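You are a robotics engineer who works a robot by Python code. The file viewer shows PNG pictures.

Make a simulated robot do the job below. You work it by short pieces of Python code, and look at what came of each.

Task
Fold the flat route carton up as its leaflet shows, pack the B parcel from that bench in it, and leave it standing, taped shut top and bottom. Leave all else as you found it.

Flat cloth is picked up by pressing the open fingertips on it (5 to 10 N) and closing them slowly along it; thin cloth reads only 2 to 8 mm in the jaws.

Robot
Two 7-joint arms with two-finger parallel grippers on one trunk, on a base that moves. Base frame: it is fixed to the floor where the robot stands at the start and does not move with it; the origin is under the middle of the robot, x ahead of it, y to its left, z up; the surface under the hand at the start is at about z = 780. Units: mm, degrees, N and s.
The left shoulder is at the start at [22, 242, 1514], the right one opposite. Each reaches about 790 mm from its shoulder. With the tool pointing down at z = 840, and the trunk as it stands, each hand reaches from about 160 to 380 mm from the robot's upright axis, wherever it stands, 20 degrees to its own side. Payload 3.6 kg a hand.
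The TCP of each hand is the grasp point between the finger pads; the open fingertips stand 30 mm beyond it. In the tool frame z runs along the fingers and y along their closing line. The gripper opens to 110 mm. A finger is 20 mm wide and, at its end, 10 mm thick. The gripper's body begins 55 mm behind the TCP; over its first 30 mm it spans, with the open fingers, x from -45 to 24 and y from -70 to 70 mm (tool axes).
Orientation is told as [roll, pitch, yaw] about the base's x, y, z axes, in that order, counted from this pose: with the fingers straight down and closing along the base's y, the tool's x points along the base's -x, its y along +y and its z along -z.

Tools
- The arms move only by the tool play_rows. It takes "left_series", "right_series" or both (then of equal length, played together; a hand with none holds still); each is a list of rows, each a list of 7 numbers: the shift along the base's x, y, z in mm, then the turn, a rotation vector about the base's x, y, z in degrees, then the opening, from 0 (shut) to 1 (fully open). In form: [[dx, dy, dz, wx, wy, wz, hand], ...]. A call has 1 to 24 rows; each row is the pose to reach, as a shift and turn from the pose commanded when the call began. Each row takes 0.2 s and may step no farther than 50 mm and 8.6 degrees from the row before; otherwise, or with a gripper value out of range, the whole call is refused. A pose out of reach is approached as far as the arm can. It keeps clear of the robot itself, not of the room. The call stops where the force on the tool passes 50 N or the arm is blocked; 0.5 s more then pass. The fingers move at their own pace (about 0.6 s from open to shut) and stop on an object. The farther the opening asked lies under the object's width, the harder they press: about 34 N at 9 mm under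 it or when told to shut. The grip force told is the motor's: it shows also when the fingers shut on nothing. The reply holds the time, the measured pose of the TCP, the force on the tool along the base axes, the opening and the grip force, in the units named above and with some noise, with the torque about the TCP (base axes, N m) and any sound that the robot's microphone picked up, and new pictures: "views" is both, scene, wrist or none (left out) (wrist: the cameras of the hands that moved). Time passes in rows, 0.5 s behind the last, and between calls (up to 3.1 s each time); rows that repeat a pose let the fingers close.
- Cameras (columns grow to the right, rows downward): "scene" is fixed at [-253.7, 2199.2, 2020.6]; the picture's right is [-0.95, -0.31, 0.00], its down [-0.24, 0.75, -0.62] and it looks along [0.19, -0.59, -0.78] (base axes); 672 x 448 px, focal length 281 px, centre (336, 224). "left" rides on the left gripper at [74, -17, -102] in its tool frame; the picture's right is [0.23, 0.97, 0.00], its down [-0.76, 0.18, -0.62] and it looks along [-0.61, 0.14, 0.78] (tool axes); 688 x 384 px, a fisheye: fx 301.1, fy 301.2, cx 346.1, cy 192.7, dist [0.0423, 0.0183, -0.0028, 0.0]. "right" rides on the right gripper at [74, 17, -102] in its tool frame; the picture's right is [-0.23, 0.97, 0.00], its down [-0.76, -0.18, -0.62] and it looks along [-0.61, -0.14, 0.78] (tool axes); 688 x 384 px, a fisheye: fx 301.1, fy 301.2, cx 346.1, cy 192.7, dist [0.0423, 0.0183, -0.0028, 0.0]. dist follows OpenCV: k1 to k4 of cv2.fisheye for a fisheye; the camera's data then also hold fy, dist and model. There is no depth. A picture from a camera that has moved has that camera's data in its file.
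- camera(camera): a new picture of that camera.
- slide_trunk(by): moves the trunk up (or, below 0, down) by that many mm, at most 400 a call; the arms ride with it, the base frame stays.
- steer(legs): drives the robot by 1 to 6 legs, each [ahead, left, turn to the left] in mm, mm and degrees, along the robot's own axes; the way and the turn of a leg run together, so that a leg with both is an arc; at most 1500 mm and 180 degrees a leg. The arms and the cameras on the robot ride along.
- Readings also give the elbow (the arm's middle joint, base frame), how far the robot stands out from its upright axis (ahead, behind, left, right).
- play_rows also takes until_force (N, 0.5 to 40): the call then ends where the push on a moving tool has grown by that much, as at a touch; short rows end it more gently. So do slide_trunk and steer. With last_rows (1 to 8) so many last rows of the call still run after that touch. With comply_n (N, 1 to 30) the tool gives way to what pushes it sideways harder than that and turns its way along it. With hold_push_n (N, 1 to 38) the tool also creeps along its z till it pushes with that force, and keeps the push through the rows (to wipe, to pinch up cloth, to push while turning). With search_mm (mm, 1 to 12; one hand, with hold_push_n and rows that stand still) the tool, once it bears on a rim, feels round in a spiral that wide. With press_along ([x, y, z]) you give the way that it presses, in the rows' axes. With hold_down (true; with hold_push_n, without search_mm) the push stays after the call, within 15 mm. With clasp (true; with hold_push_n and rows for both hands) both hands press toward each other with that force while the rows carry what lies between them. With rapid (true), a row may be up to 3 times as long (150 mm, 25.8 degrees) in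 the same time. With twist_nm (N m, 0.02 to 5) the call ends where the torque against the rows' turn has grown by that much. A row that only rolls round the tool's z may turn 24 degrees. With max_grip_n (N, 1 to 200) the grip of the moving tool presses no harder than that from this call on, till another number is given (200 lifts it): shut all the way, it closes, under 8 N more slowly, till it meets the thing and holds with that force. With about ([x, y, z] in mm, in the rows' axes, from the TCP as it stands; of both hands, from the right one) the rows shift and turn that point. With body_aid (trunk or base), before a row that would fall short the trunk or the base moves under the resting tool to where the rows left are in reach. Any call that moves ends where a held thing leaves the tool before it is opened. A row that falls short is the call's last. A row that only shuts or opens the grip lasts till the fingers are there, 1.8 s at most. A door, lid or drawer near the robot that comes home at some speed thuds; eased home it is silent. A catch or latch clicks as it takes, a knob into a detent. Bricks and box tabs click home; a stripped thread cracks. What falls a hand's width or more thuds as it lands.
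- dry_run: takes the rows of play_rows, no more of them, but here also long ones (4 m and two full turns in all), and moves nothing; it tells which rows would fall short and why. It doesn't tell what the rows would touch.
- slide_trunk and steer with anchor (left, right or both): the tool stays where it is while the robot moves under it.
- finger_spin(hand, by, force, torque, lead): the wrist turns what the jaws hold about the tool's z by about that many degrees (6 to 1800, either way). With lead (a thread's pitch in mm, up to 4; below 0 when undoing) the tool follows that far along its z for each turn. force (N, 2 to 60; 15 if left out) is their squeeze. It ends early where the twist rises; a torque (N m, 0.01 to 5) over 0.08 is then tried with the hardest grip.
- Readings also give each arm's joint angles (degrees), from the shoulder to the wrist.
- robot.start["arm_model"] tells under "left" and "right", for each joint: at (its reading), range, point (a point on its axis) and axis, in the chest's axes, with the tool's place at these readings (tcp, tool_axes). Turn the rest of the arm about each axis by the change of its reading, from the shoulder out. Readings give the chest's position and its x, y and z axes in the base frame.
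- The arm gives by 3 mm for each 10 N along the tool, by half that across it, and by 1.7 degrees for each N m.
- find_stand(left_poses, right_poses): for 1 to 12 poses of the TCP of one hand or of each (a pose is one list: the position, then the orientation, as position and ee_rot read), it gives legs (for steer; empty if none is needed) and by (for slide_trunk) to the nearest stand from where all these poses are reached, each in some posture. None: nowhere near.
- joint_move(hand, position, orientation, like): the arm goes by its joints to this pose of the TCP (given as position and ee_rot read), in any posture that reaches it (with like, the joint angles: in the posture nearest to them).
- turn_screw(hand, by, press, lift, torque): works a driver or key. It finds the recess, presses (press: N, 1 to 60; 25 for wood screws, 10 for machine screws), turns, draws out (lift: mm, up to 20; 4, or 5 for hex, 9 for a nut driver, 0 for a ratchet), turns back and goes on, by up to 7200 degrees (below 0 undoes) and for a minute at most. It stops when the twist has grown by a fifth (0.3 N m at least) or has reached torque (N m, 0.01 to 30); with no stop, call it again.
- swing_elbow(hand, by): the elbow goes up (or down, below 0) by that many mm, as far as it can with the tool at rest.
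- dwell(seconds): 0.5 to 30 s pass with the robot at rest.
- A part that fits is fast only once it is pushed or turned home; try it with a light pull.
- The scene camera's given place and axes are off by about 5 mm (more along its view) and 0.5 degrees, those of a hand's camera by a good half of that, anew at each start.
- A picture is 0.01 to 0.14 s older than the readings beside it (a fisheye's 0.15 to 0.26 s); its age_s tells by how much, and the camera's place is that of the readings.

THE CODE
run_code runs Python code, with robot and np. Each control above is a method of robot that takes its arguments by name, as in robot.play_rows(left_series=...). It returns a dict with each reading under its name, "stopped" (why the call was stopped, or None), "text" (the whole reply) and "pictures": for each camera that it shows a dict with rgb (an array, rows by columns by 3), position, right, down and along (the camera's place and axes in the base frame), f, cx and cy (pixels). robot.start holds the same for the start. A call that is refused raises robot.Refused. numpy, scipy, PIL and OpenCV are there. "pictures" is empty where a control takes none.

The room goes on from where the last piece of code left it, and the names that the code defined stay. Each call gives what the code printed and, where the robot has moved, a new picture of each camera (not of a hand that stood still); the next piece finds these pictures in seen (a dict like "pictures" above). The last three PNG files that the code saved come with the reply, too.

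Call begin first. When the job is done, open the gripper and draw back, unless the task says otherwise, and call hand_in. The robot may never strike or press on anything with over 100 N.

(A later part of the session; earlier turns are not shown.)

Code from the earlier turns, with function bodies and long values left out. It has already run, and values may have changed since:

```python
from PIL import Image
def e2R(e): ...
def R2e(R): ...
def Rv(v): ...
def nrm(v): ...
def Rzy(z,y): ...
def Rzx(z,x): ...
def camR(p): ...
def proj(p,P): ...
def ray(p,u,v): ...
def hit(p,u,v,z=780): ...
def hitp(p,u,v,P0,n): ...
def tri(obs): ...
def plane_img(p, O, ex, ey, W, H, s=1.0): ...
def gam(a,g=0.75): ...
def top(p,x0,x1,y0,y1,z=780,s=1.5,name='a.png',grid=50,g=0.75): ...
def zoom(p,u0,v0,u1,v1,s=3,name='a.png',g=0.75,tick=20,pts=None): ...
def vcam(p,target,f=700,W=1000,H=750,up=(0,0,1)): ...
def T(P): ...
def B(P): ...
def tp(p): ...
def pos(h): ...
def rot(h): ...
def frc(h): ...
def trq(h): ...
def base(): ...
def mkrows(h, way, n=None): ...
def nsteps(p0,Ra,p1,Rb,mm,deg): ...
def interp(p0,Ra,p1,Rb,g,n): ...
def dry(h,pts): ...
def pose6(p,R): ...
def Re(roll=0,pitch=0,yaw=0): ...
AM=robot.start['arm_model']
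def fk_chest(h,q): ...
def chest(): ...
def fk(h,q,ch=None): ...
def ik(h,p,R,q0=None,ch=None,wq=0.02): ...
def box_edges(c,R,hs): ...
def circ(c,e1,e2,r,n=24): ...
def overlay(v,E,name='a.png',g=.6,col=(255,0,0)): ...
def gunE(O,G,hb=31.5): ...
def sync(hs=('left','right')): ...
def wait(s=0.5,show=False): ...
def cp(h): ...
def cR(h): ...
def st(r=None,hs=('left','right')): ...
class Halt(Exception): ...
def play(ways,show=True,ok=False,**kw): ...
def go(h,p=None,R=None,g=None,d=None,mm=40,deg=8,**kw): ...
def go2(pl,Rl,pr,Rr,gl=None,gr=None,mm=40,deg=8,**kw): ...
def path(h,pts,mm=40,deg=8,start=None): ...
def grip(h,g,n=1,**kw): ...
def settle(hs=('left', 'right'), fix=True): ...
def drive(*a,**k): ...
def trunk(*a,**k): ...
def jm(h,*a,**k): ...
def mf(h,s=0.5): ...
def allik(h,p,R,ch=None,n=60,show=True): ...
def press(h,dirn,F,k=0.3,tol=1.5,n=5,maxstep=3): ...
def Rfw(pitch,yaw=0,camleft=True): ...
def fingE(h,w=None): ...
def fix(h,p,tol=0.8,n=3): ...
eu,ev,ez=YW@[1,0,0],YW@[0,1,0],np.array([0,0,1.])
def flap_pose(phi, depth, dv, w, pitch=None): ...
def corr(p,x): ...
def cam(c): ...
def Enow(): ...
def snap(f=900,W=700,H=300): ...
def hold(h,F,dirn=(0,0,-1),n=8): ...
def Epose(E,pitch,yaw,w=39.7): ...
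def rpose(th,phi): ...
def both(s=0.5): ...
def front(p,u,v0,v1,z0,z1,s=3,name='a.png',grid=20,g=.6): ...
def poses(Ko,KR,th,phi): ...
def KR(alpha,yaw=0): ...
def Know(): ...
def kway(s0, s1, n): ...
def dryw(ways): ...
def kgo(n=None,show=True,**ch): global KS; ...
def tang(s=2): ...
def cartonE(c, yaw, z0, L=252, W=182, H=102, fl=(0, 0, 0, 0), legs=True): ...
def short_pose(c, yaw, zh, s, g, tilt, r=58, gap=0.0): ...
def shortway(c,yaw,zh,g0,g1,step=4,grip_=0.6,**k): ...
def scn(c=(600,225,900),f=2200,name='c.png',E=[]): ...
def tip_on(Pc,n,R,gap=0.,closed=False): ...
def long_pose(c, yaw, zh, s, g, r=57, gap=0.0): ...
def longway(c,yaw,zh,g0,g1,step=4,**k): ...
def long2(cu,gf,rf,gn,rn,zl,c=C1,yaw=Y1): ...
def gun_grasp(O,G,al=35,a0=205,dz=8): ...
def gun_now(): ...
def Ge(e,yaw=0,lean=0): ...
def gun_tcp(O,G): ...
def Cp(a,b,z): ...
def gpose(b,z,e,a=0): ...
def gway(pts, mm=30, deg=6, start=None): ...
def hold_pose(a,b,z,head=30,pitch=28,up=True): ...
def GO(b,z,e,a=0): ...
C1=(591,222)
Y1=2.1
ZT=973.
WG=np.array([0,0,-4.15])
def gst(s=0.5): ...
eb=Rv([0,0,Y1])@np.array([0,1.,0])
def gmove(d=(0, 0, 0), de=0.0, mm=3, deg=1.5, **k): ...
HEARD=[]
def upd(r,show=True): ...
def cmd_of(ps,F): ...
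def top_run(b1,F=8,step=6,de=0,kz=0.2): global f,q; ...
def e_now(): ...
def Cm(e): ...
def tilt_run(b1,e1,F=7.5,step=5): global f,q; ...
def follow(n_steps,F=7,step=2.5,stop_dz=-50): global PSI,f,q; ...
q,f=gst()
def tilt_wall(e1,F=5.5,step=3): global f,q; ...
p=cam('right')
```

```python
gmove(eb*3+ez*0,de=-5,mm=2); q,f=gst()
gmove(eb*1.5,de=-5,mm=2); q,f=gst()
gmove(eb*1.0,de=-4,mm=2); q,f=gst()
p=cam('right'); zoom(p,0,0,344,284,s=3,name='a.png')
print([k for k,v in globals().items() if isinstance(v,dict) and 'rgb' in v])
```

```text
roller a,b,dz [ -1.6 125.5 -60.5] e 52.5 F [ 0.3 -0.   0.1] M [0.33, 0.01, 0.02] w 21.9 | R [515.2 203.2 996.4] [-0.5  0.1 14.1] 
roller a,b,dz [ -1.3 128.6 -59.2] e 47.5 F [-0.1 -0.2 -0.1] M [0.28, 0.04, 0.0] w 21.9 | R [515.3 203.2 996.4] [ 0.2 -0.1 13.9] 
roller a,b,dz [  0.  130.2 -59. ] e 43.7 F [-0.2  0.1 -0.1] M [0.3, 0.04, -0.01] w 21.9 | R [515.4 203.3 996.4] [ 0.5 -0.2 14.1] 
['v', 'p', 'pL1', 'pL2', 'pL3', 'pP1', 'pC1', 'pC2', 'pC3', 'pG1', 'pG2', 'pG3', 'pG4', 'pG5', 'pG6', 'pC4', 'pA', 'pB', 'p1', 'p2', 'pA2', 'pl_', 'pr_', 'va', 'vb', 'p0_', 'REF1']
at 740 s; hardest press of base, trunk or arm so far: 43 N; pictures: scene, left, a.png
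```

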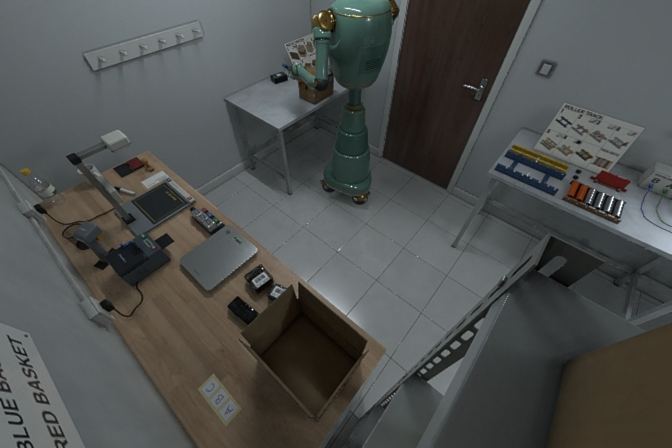

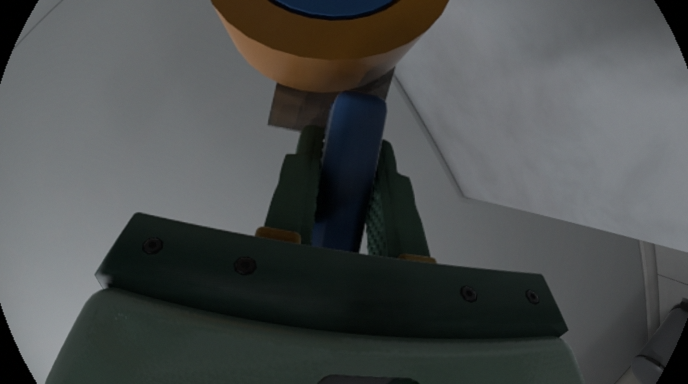

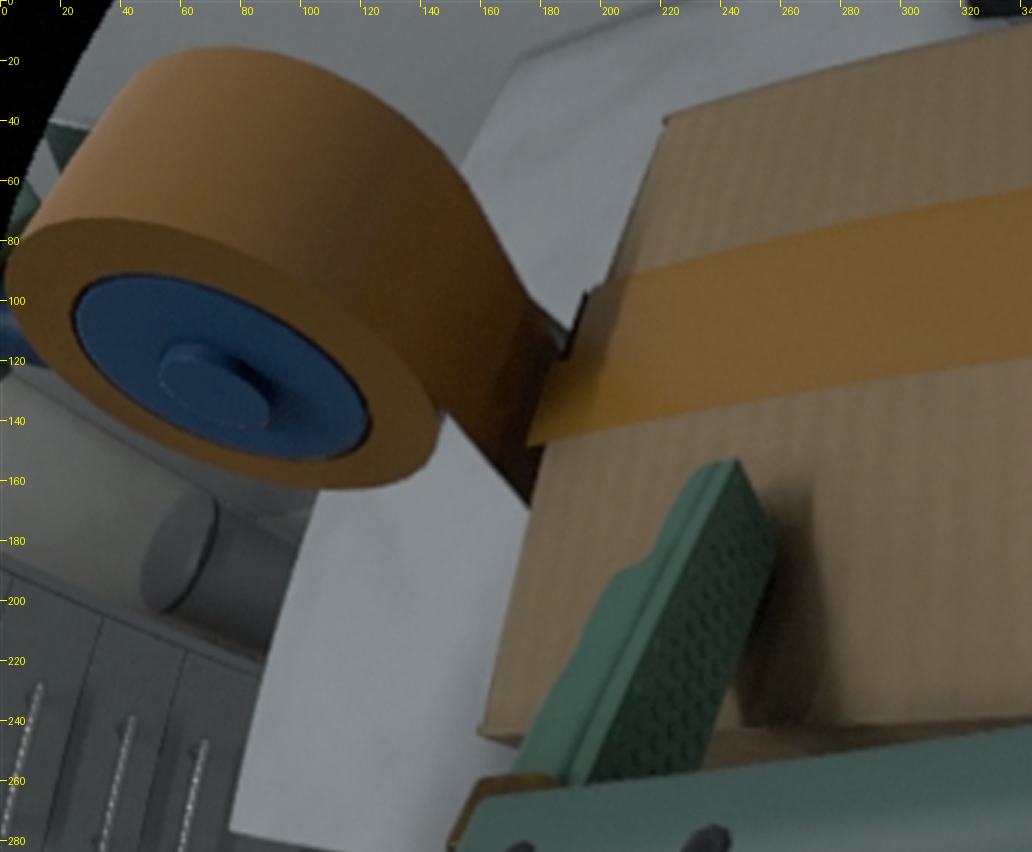

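```python
HR=(pos('right').copy(),rot('right').copy())
sync(('right',))
go('right',d=(0,0,35),mm=10); both()
Rk=Rzx((0.80,0.58,-0.12),(0,0,1))
pc=np.array([385,372,985.]); pk=pc-Rk@[74,17,-102]; print(pk)
w=path('right',[((400,200,1030),None,0.0),((400,300,960),Rk),(pk,Rk)])
dryw({'right':w})
```

```text
R [ 512.6  202.9 1026.8] z [0.87, 0.11, -0.48] y [0.12, -0.99, -0.0] F [0.2 0.6 0. ] M [0.02, -0.0, 0.03] w 110.2 g 0.1
  off right [-2.8 -0.4 -4.6] mm 1.0 deg
L [ 575.7  476.2 1075.8] [-0.1 -0.3 -4.1] [0.34, 0.01, 0.01]  R [ 514.5  202.9 1025.4] [-0.1 -0.3  0.2] [0.01, 0.0, -0.01]
[449.8 440.  899.2]
right hand would fall short: row 11, 12, 13 (row 11: the arm would meet the robot's body; short by 21.0 mm and 0.0 degrees; the last pose is in reach with the trunk moved by -150.0 mm; with body_aid the robot looks for a place from which the rows are in reach)
at 741 s; hardest press of base, trunk or arm so far: 43 N; pictures: scene, right
```

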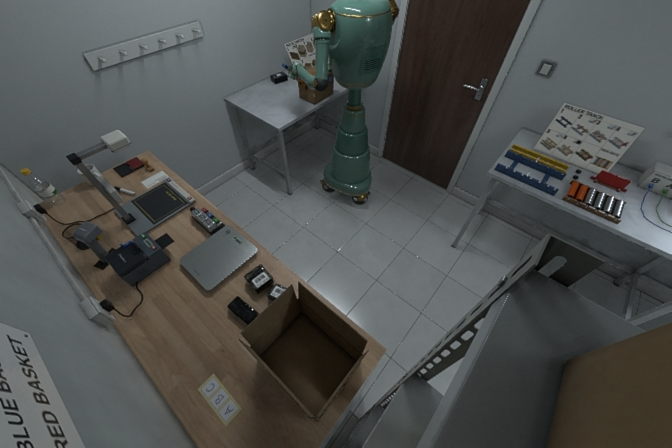

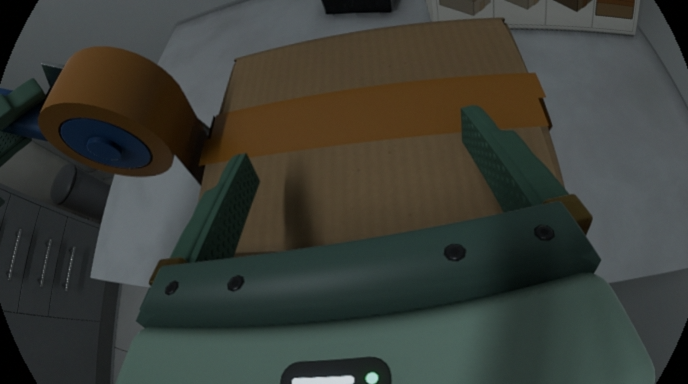

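```python
for (hd,pt,pc,xd) in [(50,25,(350,362,985),'left'),(55,20,(370,362,975),'left'),(45,20,(400,358,1000),'up'),(40,25,(400,358,1030),'up')]:
    z=np.array([np.cos(np.radians(hd))*np.cos(np.radians(pt)),np.sin(np.radians(hd))*np.cos(np.radians(pt)),-np.sin(np.radians(pt))])
    Rk=Rzx(z,(0,0,1) if xd=='up' else (-z[1],z[0],0))
    pk=np.array(pc)-Rk@[74,17,-102]; print(hd,pt,xd,pk)
    w=path('right',[((410,200,1030),None,1.0),((400,300,980),Rk),(pk,Rk)])
    dryw({'right':w})
```

```text
50 25 left [461.5 379.7 926.5]
every row is in reach
55 20 left [482.3 393.3 924.1]
right hand would fall short: row 22 (row 22: the arm would meet the robot's body; short by 15.0 mm and 0.0 degrees; the last pose is in reach with the trunk moved by -50.0 mm; with body_aid the robot looks for a place from which the rows are in reach)
45 20 up [437.9 419.9 895.6]
right hand would fall short: row 12 (row 12: the arm would meet the robot's body; short by 33.0 mm and 0.0 degrees; the last pose is in reach with the trunk moved by -100.0 mm; with body_aid the robot looks for a place from which the rows are in reach)
40 25 up [435.9 410.3 919.8]
right hand would fall short: row 12 (row 12: the arm would meet the robot's body; short by 10.0 mm and 0.0 degrees; the last pose is in reach with the trunk moved by -50.0 mm; with body_aid the robot looks for a place from which the rows are in reach)
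at 741 s; hardest press of base, trunk or arm so far: 43 N; pictures: scene
```

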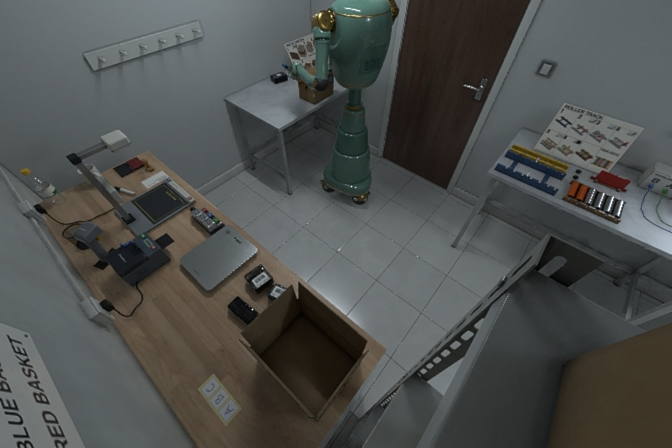

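```python
hd,pt=50,25
z=np.array([np.cos(np.radians(hd))*np.cos(np.radians(pt)),np.sin(np.radians(hd))*np.cos(np.radians(pt)),-np.sin(np.radians(pt))])
Rk=Rzx(z,(-z[1],z[0],0)); pk=np.array([348,366,985.])-Rk@[74,17,-102]; LOOK=(pk,Rk)
play({'right':path('right',[((410,200,1035),None,1.0),((395,300,985),Rk),(pk,Rk)])}); wait()
p=cam('right'); O,G=gun_now()
v=vcam(p,O+[0,10,35],f=1100,W=1000,H=900); overlay(v,[],'a.png',g=0.5); overlay(v,gunE(O,G)+cartonE(C1,Y1,ZT-102,fl=(None,)*4),'b.png',g=.5); base()
```

```text
R [458.1 383.7 922.3] z [0.6, 0.68, -0.42] y [0.27, 0.33, 0.91] F [ 0.5  0.2 -0.3] M [-0.01, 0.04, 0.0] w 110.2 g 0.0
  off right [-1.3  0.  -4.2] mm 1.1 deg
base [110.8 297.9] head -19.5 chest [ 117.2  297.7 1457.6] travel [-571.0, 192.0]
left q [-26.0, 14.2, 8.8, 116.0, 40.0, -28.8, 41.8] elbow [ 142.4  632.  1174.3]
right q [40.0, -9.7, -123.8, 49.3, -67.7, -28.4, -121.6] elbow [ 249.    76.2 1216. ]
at 747 s; hardest press of base, trunk or arm so far: 43 N; pictures: scene, right, a.png, b.png
```

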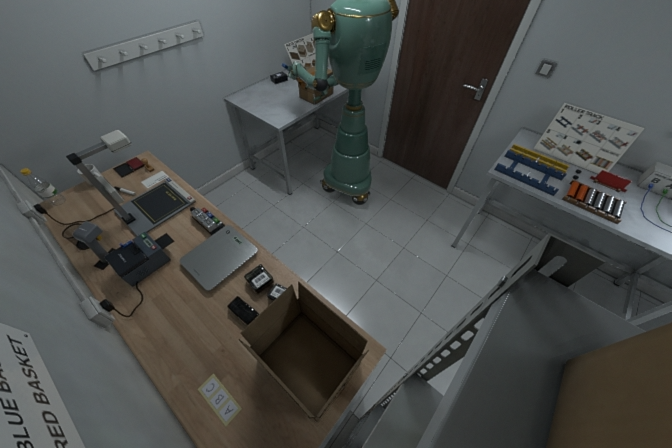

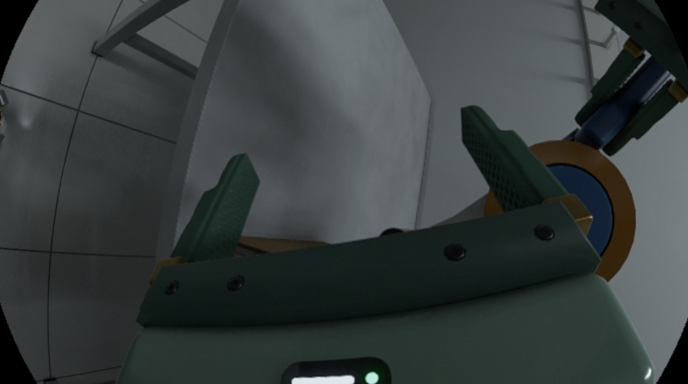

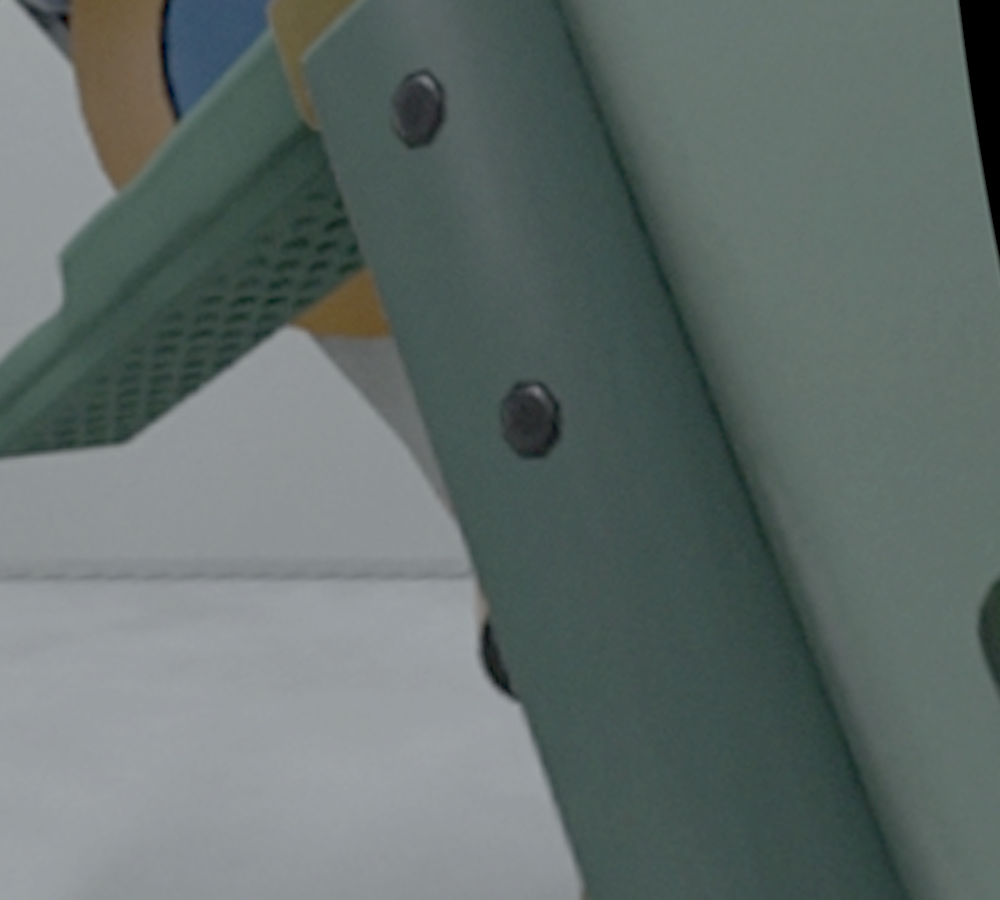

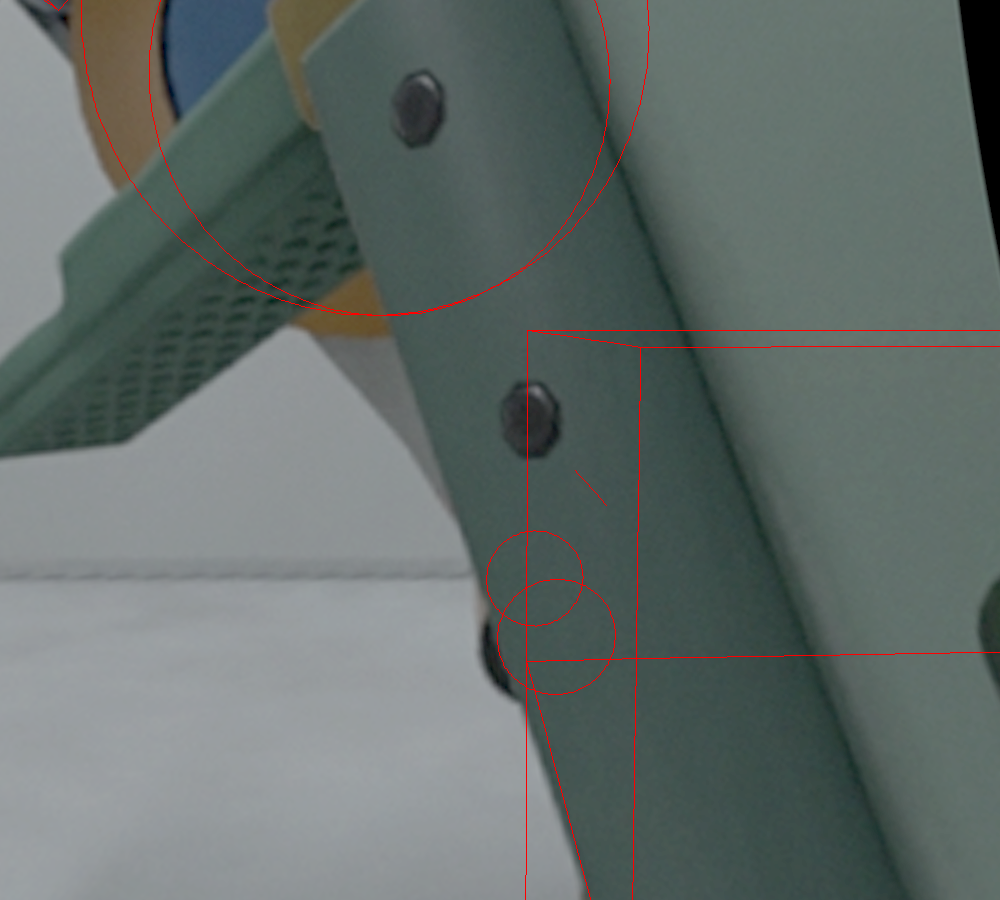

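```python
hd,pt=30,25
z=np.array([np.cos(np.radians(hd))*np.cos(np.radians(pt)),np.sin(np.radians(hd))*np.cos(np.radians(pt)),-np.sin(np.radians(pt))])
Rk=Rzx(z,(-z[1],z[0],0)); pk=np.array([345,374,985.])-Rk@[74,17,-102]; LOOK=(pk,Rk); print(pk)
w=path('right',[(pk,Rk)],deg=5)
if dryw({'right':w}):
    play({'right':w}); wait()
    p=cam('right'); O,G=gun_now()
    v=vcam(p,O+[0,10,35],f=1100,W=1000,H=900); overlay(v,[],'a.png',g=0.5); overlay(v,gunE(O,G)+cartonE(C1,Y1,ZT-102,fl=(None,)*4),'b.png',g=.5); base()
```

```text
[455.8 352.5 926.5]
every row is in reach
R [452.7 352.  920.9] z [0.79, 0.43, -0.43] y [0.37, 0.22, 0.9] F [-0.4 -0.2 -0.5] M [-0.03, -0.01, -0.01] w 110.2 g 0.0
  off right [-3.1 -0.5 -5.6] mm 1.3 deg
base [110.8 297.9] head -19.5 chest [ 117.2  297.6 1457.6] travel [-571.0, 192.0]
left q [-26.0, 14.2, 8.9, 116.0, 40.0, -28.8, 41.8] elbow [ 142.4  632.  1174.3]
right q [31.7, -5.1, -112.1, 56.0, -43.5, -44.2, -143.3] elbow [ 215.7   67.1 1188.2]
at 749 s; hardest press of base, trunk or arm so far: 43 N; pictures: scene, right, a.png, b.png
```

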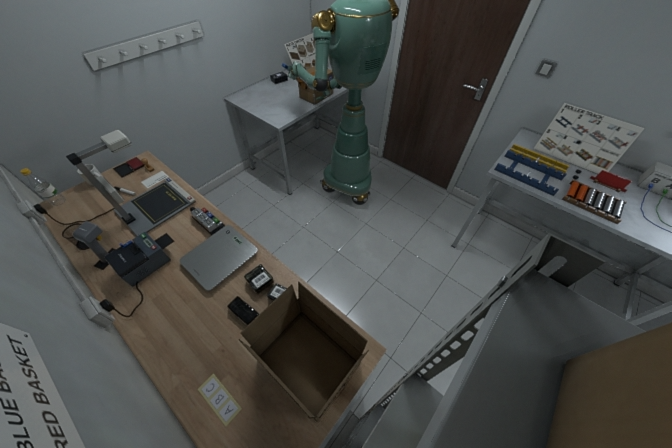

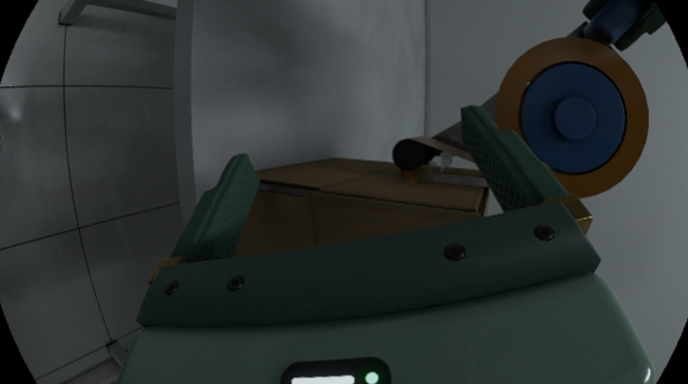

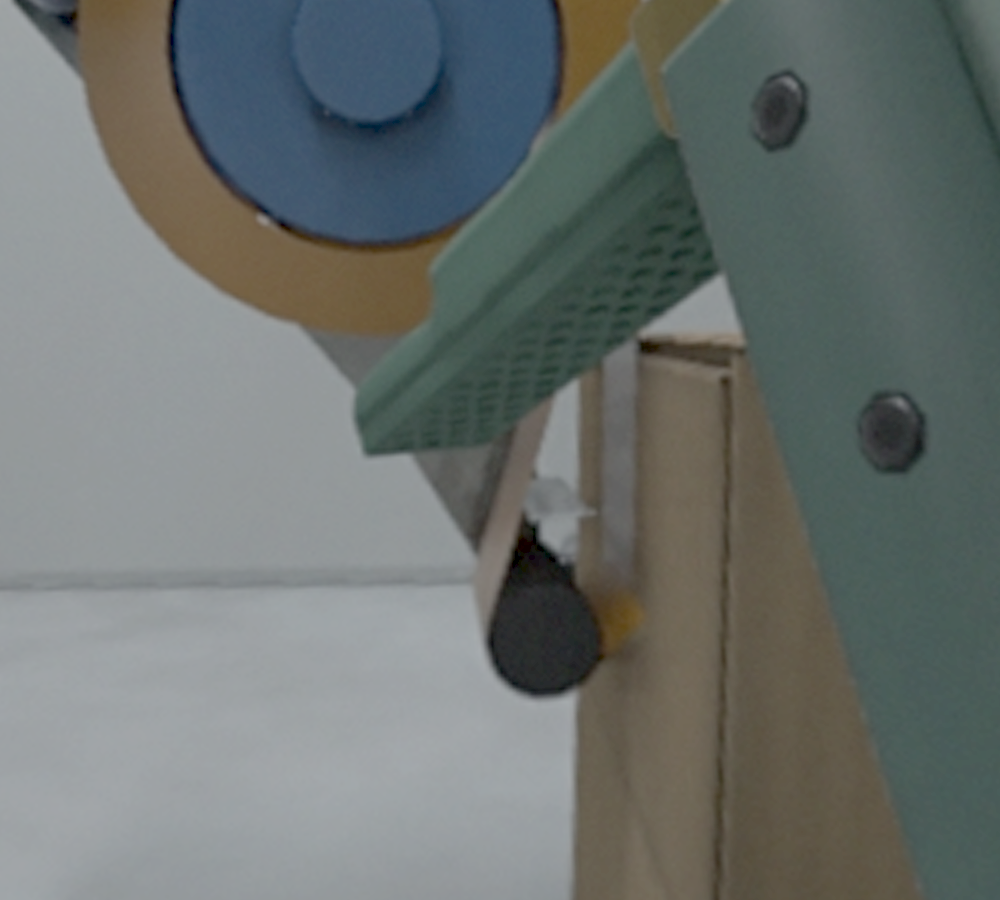

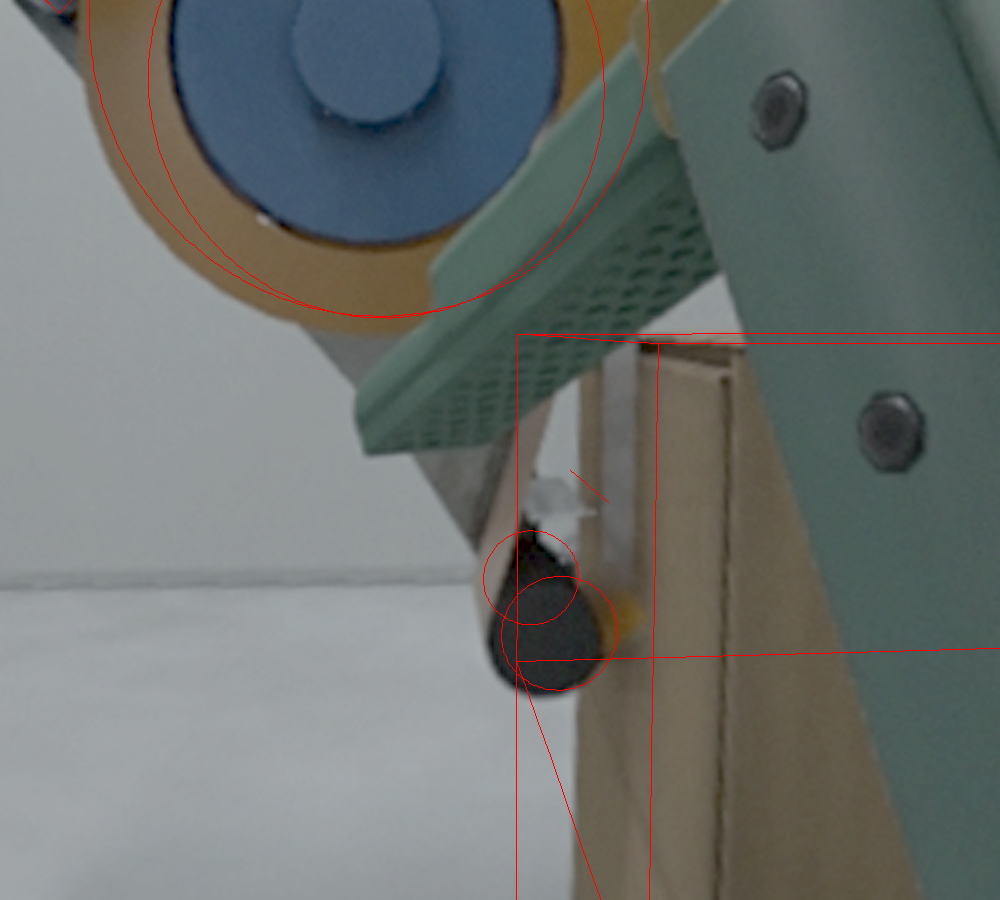

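```python
def lookR(pc,hd,pt):
    z=np.array([np.cos(np.radians(hd))*np.cos(np.radians(pt)),np.sin(np.radians(hd))*np.cos(np.radians(pt)),-np.sin(np.radians(pt))])
    Rk=Rzx(z,(-z[1],z[0],0)); return np.array(pc,float)-Rk@[74,17,-102],Rk
pS1=p
pk,Rk=lookR((335,362,965),22,8); print(pk, pk+Rk@[0,60,30], pk+Rk@[0,-60,30])
w=path('right',[(pk,Rk)],deg=5); dryw({'right':w})
pk,Rk=lookR((335,362,985),18,25); print(pk, pk+Rk@[0,60,30], pk+Rk@[0,-60,30])
w=path('right',[(pk,Rk)],deg=5); dryw({'right':w})
O,G=gun_now()
front(pS1,O[0]-25,280,480,860,1090,s=4,name='a.png',grid=20,g=.5); print(O,AM['right']['range'])
```

```text
[454.2 330.3 934. ] [489.5 344.6 989.2] [474.  338.3 870.4]
right hand would fall short: row 4 (row 4: the arm would meet the robot's body; short by 5.0 mm and 4.0 degrees; the last pose is in reach with the trunk moved by -50.0 mm; with body_aid the robot looks for a place from which the rows are in reach)
[439.  318.  926.5] [488.9 334.2 968.2] [440.7 318.5 859.4]
every row is in reach
[586.6 351.6 913. ] [[-66.0, 170.0], [-23.0, 147.0], [-147.0, 147.0], [2.0, 144.0], [-164.0, 164.0], [-164.0, 164.0], [-172.0, 172.0]]
at 749 s; hardest press of base, trunk or arm so far: 43 N; pictures: scene, a.png
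```

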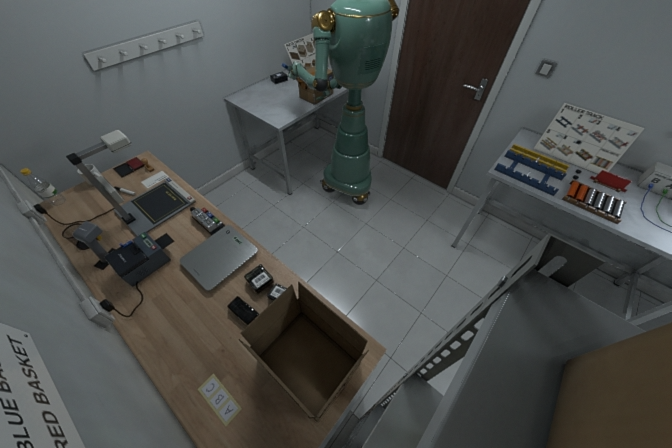

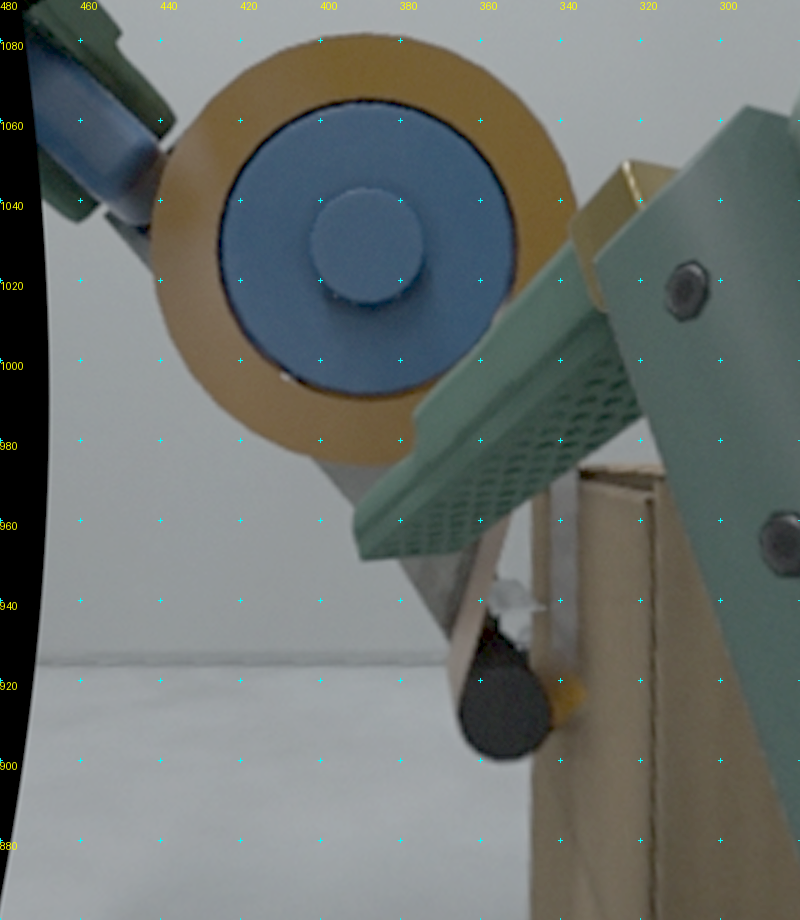

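```python
pk,Rk=lookR((375,405,975),22,25); print(pk, pk+Rk@[0,60,30], pk+Rk@[0,-60,30])
w=path('right',[(pk,Rk)],deg=5,mm=20)
if dryw({'right':w}):
    play({'right':w}); wait()
    p=cam('right'); O,G=gun_now()
    v=vcam(p,O+[0,-10,20],f=1600,W=1000,H=900); overlay(v,[],'a.png',g=0.5); base()
v=vcam(pS1,O+[0,-10,15],f=2500,W=800,H=800); overlay(v,[],'b.png',g=0.5)
```

```text
[481.8 368.3 916.5] [530.5 388.  958.2] [483.5 369.  849.4]
right hand would fall short: row 2 (row 2: the arm would meet the robot's body; short by 18.0 mm and 4.0 degrees; the last pose is in reach with the trunk moved by -50.0 mm; with body_aid the robot looks for a place from which the rows are in reach)
at 749 s; hardest press of base, trunk or arm so far: 43 N; pictures: scene, b.png
```

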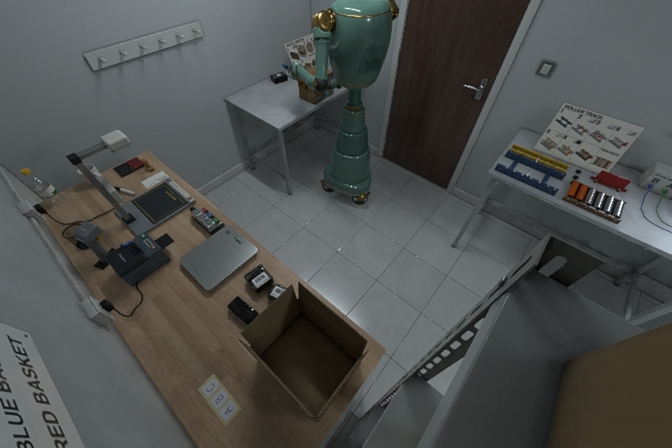

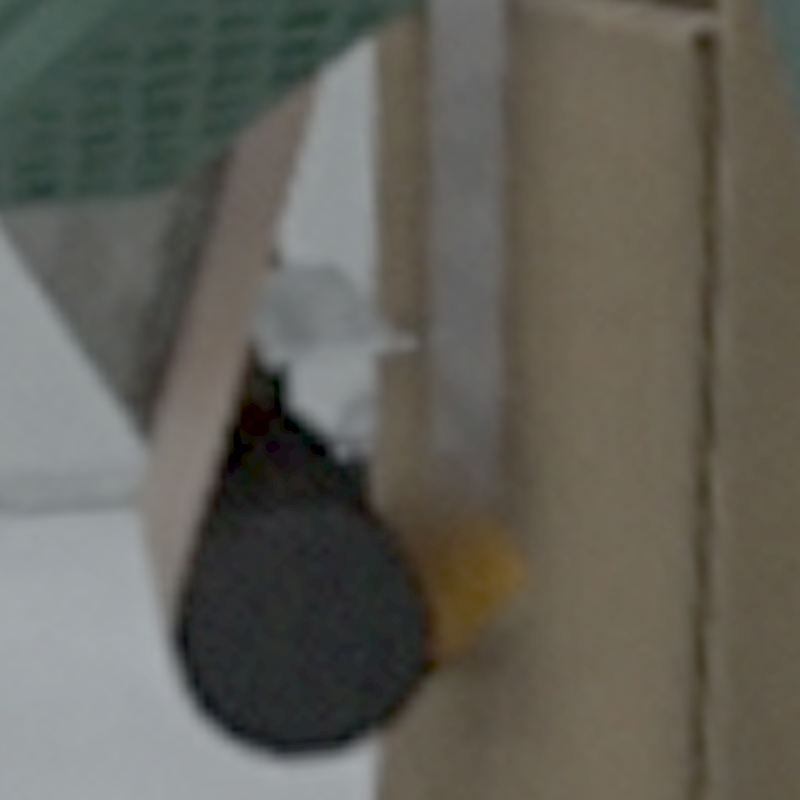

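```python
for args in [((345,370,965),30,12),((345,370,970),30,15),((350,366,975),32,15),((345,366,985),32,15)]:
    pk,Rk=lookR(*args); print(pk, pk+Rk@[0,60,30], pk+Rk@[0,-60,30])
    w=path('right',[(pk,Rk)],deg=5,mm=20)
    if dryw({'right':w}): play({'right':w}); wait(); break
def side(name='a.png',s=5):
    global p
    p=cam('right'); O,G=gun_now()
    return front(p,O[0]-25,300,420,880,1030,s=s,name=name,grid=20,g=.5)
i1=side(None)
gmove(de=7,mm=3); q,f=gst(); i2=side(None)
im=Image.new('RGB',(1200,750)); im.paste(i1,(0,0)); im.paste(i2,(600,0)); im.save('a.png')
```

```text
[465.3 354.  927.2] [501.6 374.9 979.6] [480.  362.5 862.2]
right hand would fall short: row 3 (row 3: the arm would meet the robot's body; short by 4.0 mm and 4.0 degrees; the last pose is in reach with the trunk moved by -50.0 mm; with body_aid the robot looks for a place from which the rows are in reach)
[463.5 353.  927.2] [502.1 375.2 977.4] [475.2 359.7 861.5]
every row is in reach
R [459.4 352.4 922.5] z [0.84, 0.46, -0.27] y [0.23, 0.14, 0.96] F [-0.2 -0.3 -0.5] M [0.0, -0.03, 0.03] w 110.2 g 0.0
  off right [-4.1 -0.6 -4.7] mm 1.3 deg
roller a,b,dz [ -0.1 128.5 -59. ] e 50.5 F [-0. -0. -0.] M [0.28, 0.02, 0.0] w 21.9 | R [459.8 352.4 922.6] [0.2 0.2 0.1]
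at 753 s; hardest press of base, trunk or arm so far: 43 N; pictures: scene, right, left, a.png
```

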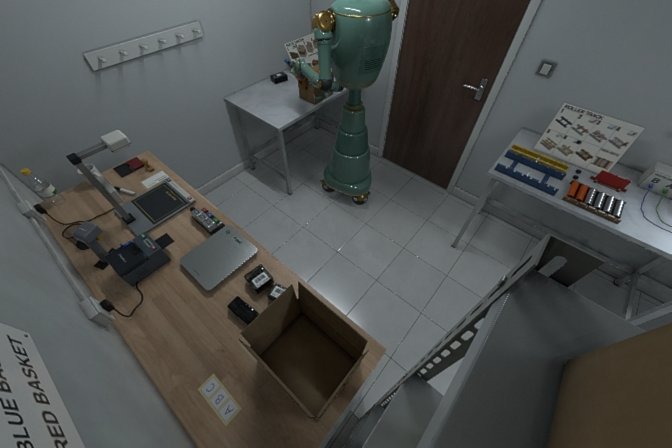

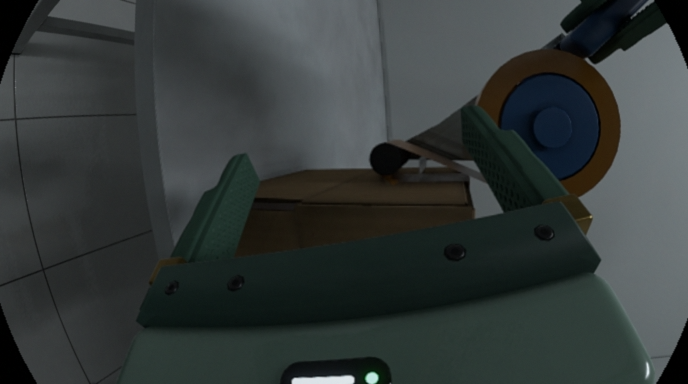

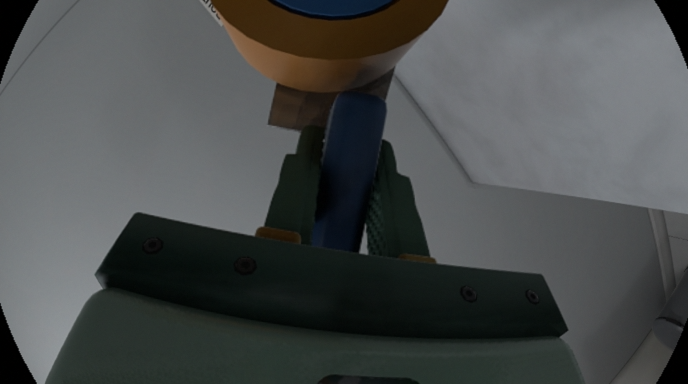

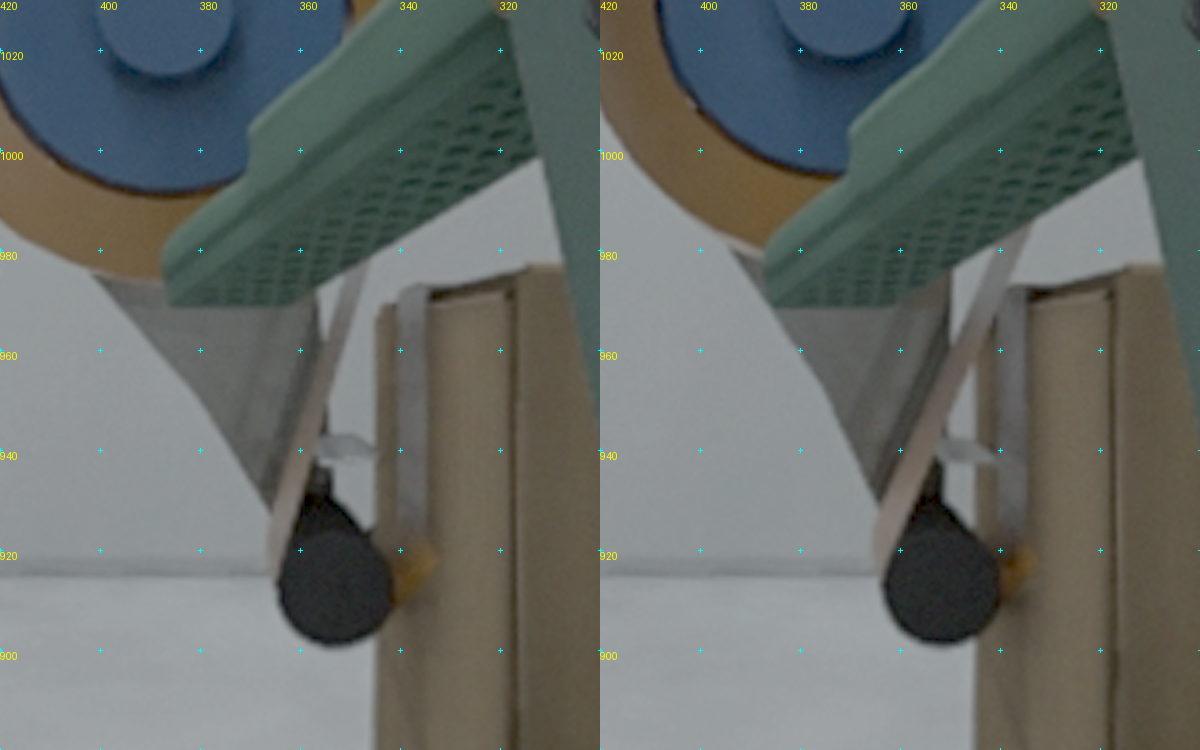

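```python
gmove(de=-6.5,mm=3); q,f=gst()
gmove(eb*-3,mm=2); q,f=gst()
ims=[side(None,4)]
for i in range(4):
    gmove(ez*-6.5,mm=3); q,f=gst()
    if i in(1,3): ims.append(side(None,4))
im=Image.new('RGB',(480*3,600))
for i,x in enumerate(ims): im.paste(x,(480*i,0))
im.save('a.png')
```

```text
roller a,b,dz [ -0.4 132.2 -60. ] e 44.3 F [ 0.2 -0.3  0. ] M [0.31, 0.04, -0.01] w 21.9 | R [459.8 352.4 922.5] [ 0.3 -0.2 -0. ] 
roller a,b,dz [ -1.8 127.2 -61. ] e 44.3 F [0.2 0.  0.5] M [0.32, 0.0, 0.0] w 21.9 | R [459.8 352.4 922.6] [0.1 0.1 0.1] 
roller a,b,dz [  1.  128.8 -66.5] e 44.3 F [0.1 0.  0.3] M [0.32, 0.04, 0.01] w 21.9 | R [459.8 352.4 922.5] [ 0.1 -0.   0.1] 
roller a,b,dz [ -0.8 127.3 -72.9] e 44.0 F [-0.4  0.1  0. ] M [0.32, 0.03, 0.01] w 21.9 | R [459.8 352.4 922.5] [ 0.3 -0.4  0. ] 
roller a,b,dz [ -1.4 126.5 -79.4] e 44.0 F [ 0.3 -0.1 -0.2] M [0.35, -0.01, 0.0] w 21.9 | R [459.8 352.4 922.5] [ 0.2  0.1 -0.2] 
roller a,b,dz [ -1.  126.9 -86.2] e 44.1 F [-0.1 -0.  -0. ] M [0.31, 0.02, 0.0] w 21.9 | R [459.8 352.4 922.5] [-0.2  0.2 -0. ]
at 762 s; hardest press of base, trunk or arm so far: 43 N; pictures: scene, left, a.png
```

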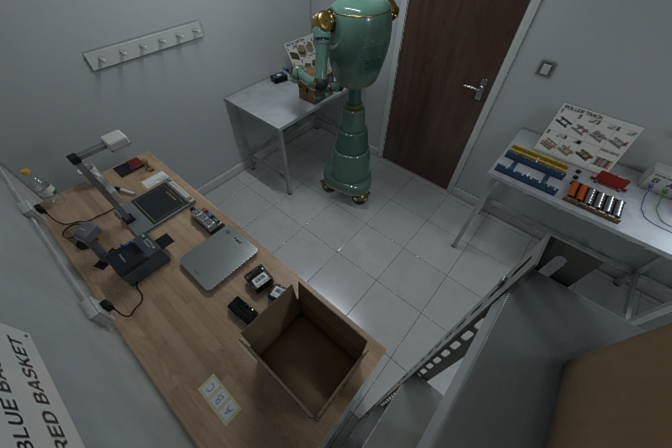

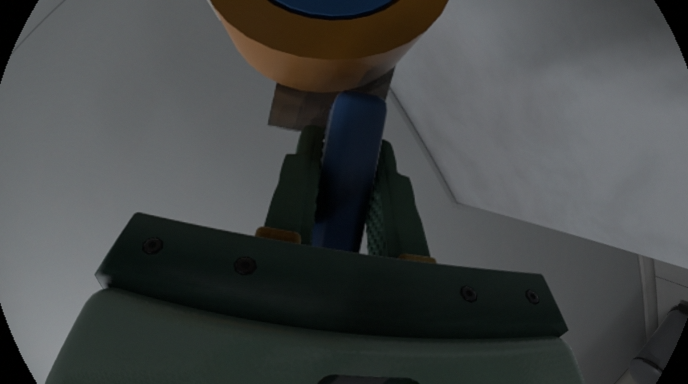

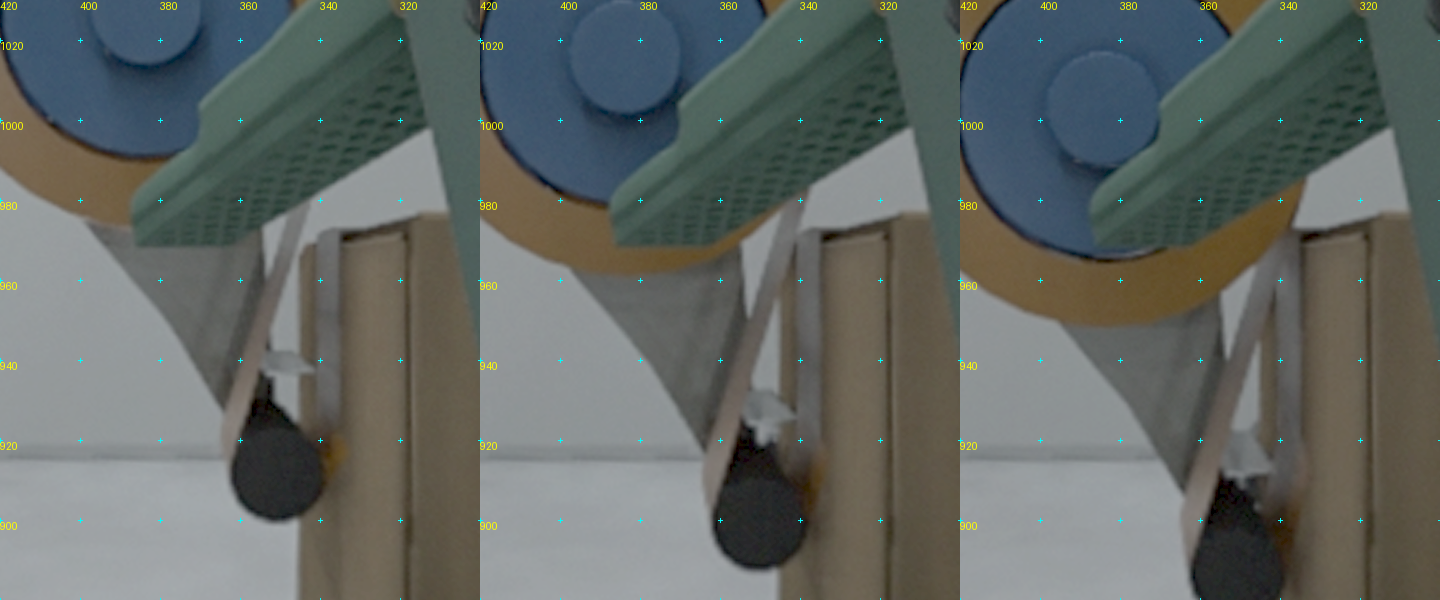

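```python
def side(name='a.png',s=5,z0=860):
    global p
    p=cam('right'); O,G=gun_now()
    return front(p,O[0]-25,300,420,z0,z0+150,s=s,name=name,grid=20,g=.5)
ims=[side(None,4)]
r=gmove(eb*8+ez*5,mm=2); print(frc('left')-WG); q,f=gst(); ims.append(side(None,4))
r=gmove(eb*8+ez*10,mm=2); print(frc('left')-WG); q,f=gst(); ims.append(side(None,4))
im=Image.new('RGB',(480*3,600))
for i,x in enumerate(ims): im.paste(x,(480*i,0))
im.save('a.png'); print(HEARD[-25:])
```

```text
[ 0.  -0.5 -0.4]
roller a,b,dz [  0.  134.3 -82.5] e 44.1 F [ 0.1 -0.2 -0. ] M [0.29, 0.01, 0.0] w 21.9 | R [459.8 352.4 922.5] [ 0.   0.1 -0.3] 
[-0.4 -0.3 -0.6]
roller a,b,dz [ -1.7 144.4 -70.6] e 44.1 F [0.  0.1 0.2] M [0.31, 0.04, -0.02] w 21.9 | R [459.8 352.4 922.6] [0.  0.2 0.2] 
[(617.7, 'rip'), (631.0, 'rip'), (636.6, 'rip'), (651.5, 'rip'), (654.9, 'rip'), (658.2, 'rip'), (661.4, 'rip'), (664.8, 'rip'), (670.9, 'rip'), (676.7, 'rip'), (684.3, 'rip'), (690.6, 'rip'), (704.7, 'rip'), (711.1, 'rip'), (715.2, 'rip')]
at 766 s; hardest press of base, trunk or arm so far: 43 N; pictures: scene, left, a.png
```

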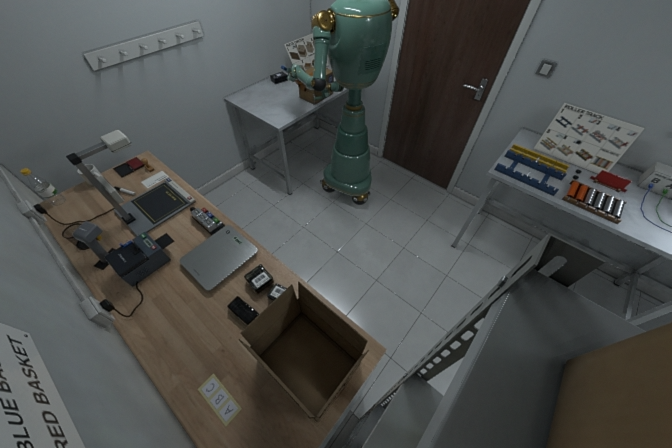

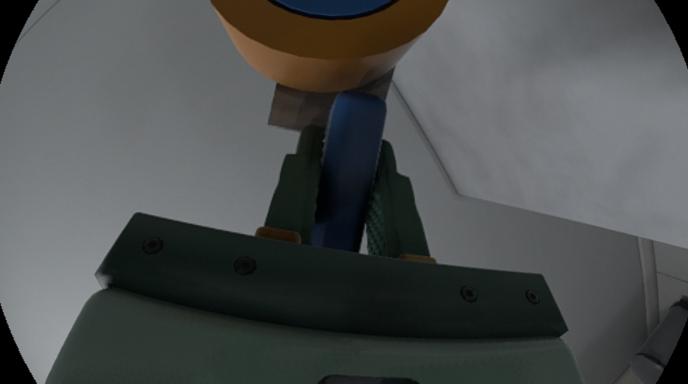

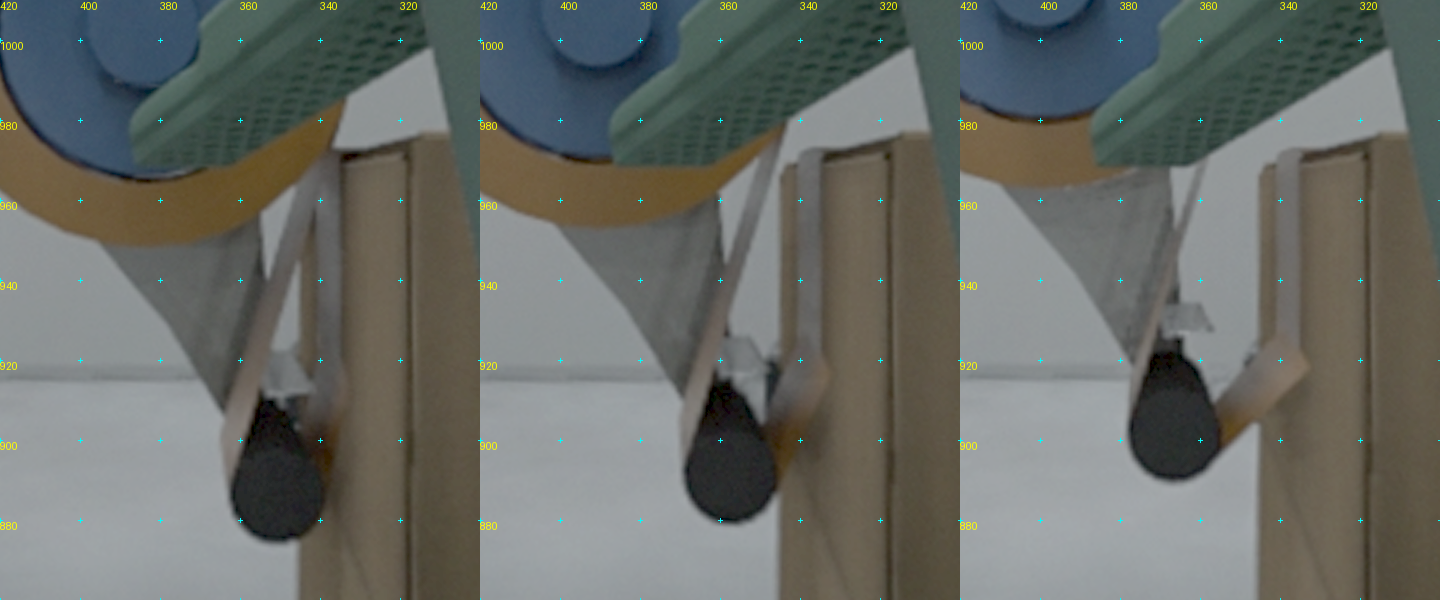

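```python
ims=[]
r=gmove(ez*26+eb*-4,de=10,mm=3); q,f=gst(); ims.append(side(None,4,880))
for i in range(2):
    r=gmove(eb*-6,mm=2); q,f=gst(); ims.append(side(None,4,880))
im=Image.new('RGB',(480*3,600))
for i,x in enumerate(ims): im.paste(x,(480*i,0))
im.save('a.png')
```

```text
roller a,b,dz [ -0.4 139.7 -44.5] e 54.2 F [ 0.1 -0.1 -0.4] M [0.25, 0.05, 0.04] w 21.9 | R [459.8 352.3 922.6] [0.1 0.5 0.1] 
roller a,b,dz [  0.5 132.5 -46.3] e 54.1 F [-0.1 -0.2 -0.1] M [0.28, 0.03, 0.0] w 21.9 | R [459.8 352.3 922.5] [-0.2 -0.2 -0.1] 
roller a,b,dz [ -0.9 126.8 -44.9] e 54.1 F [ 0.1 -0.3  0.4] M [0.28, 0.06, -0.01] w 21.9 | R [459.8 352.3 922.5] [ 0.2 -0.   0.2]
at 771 s; hardest press of base, trunk or arm so far: 43 N; pictures: scene, left, a.png
```

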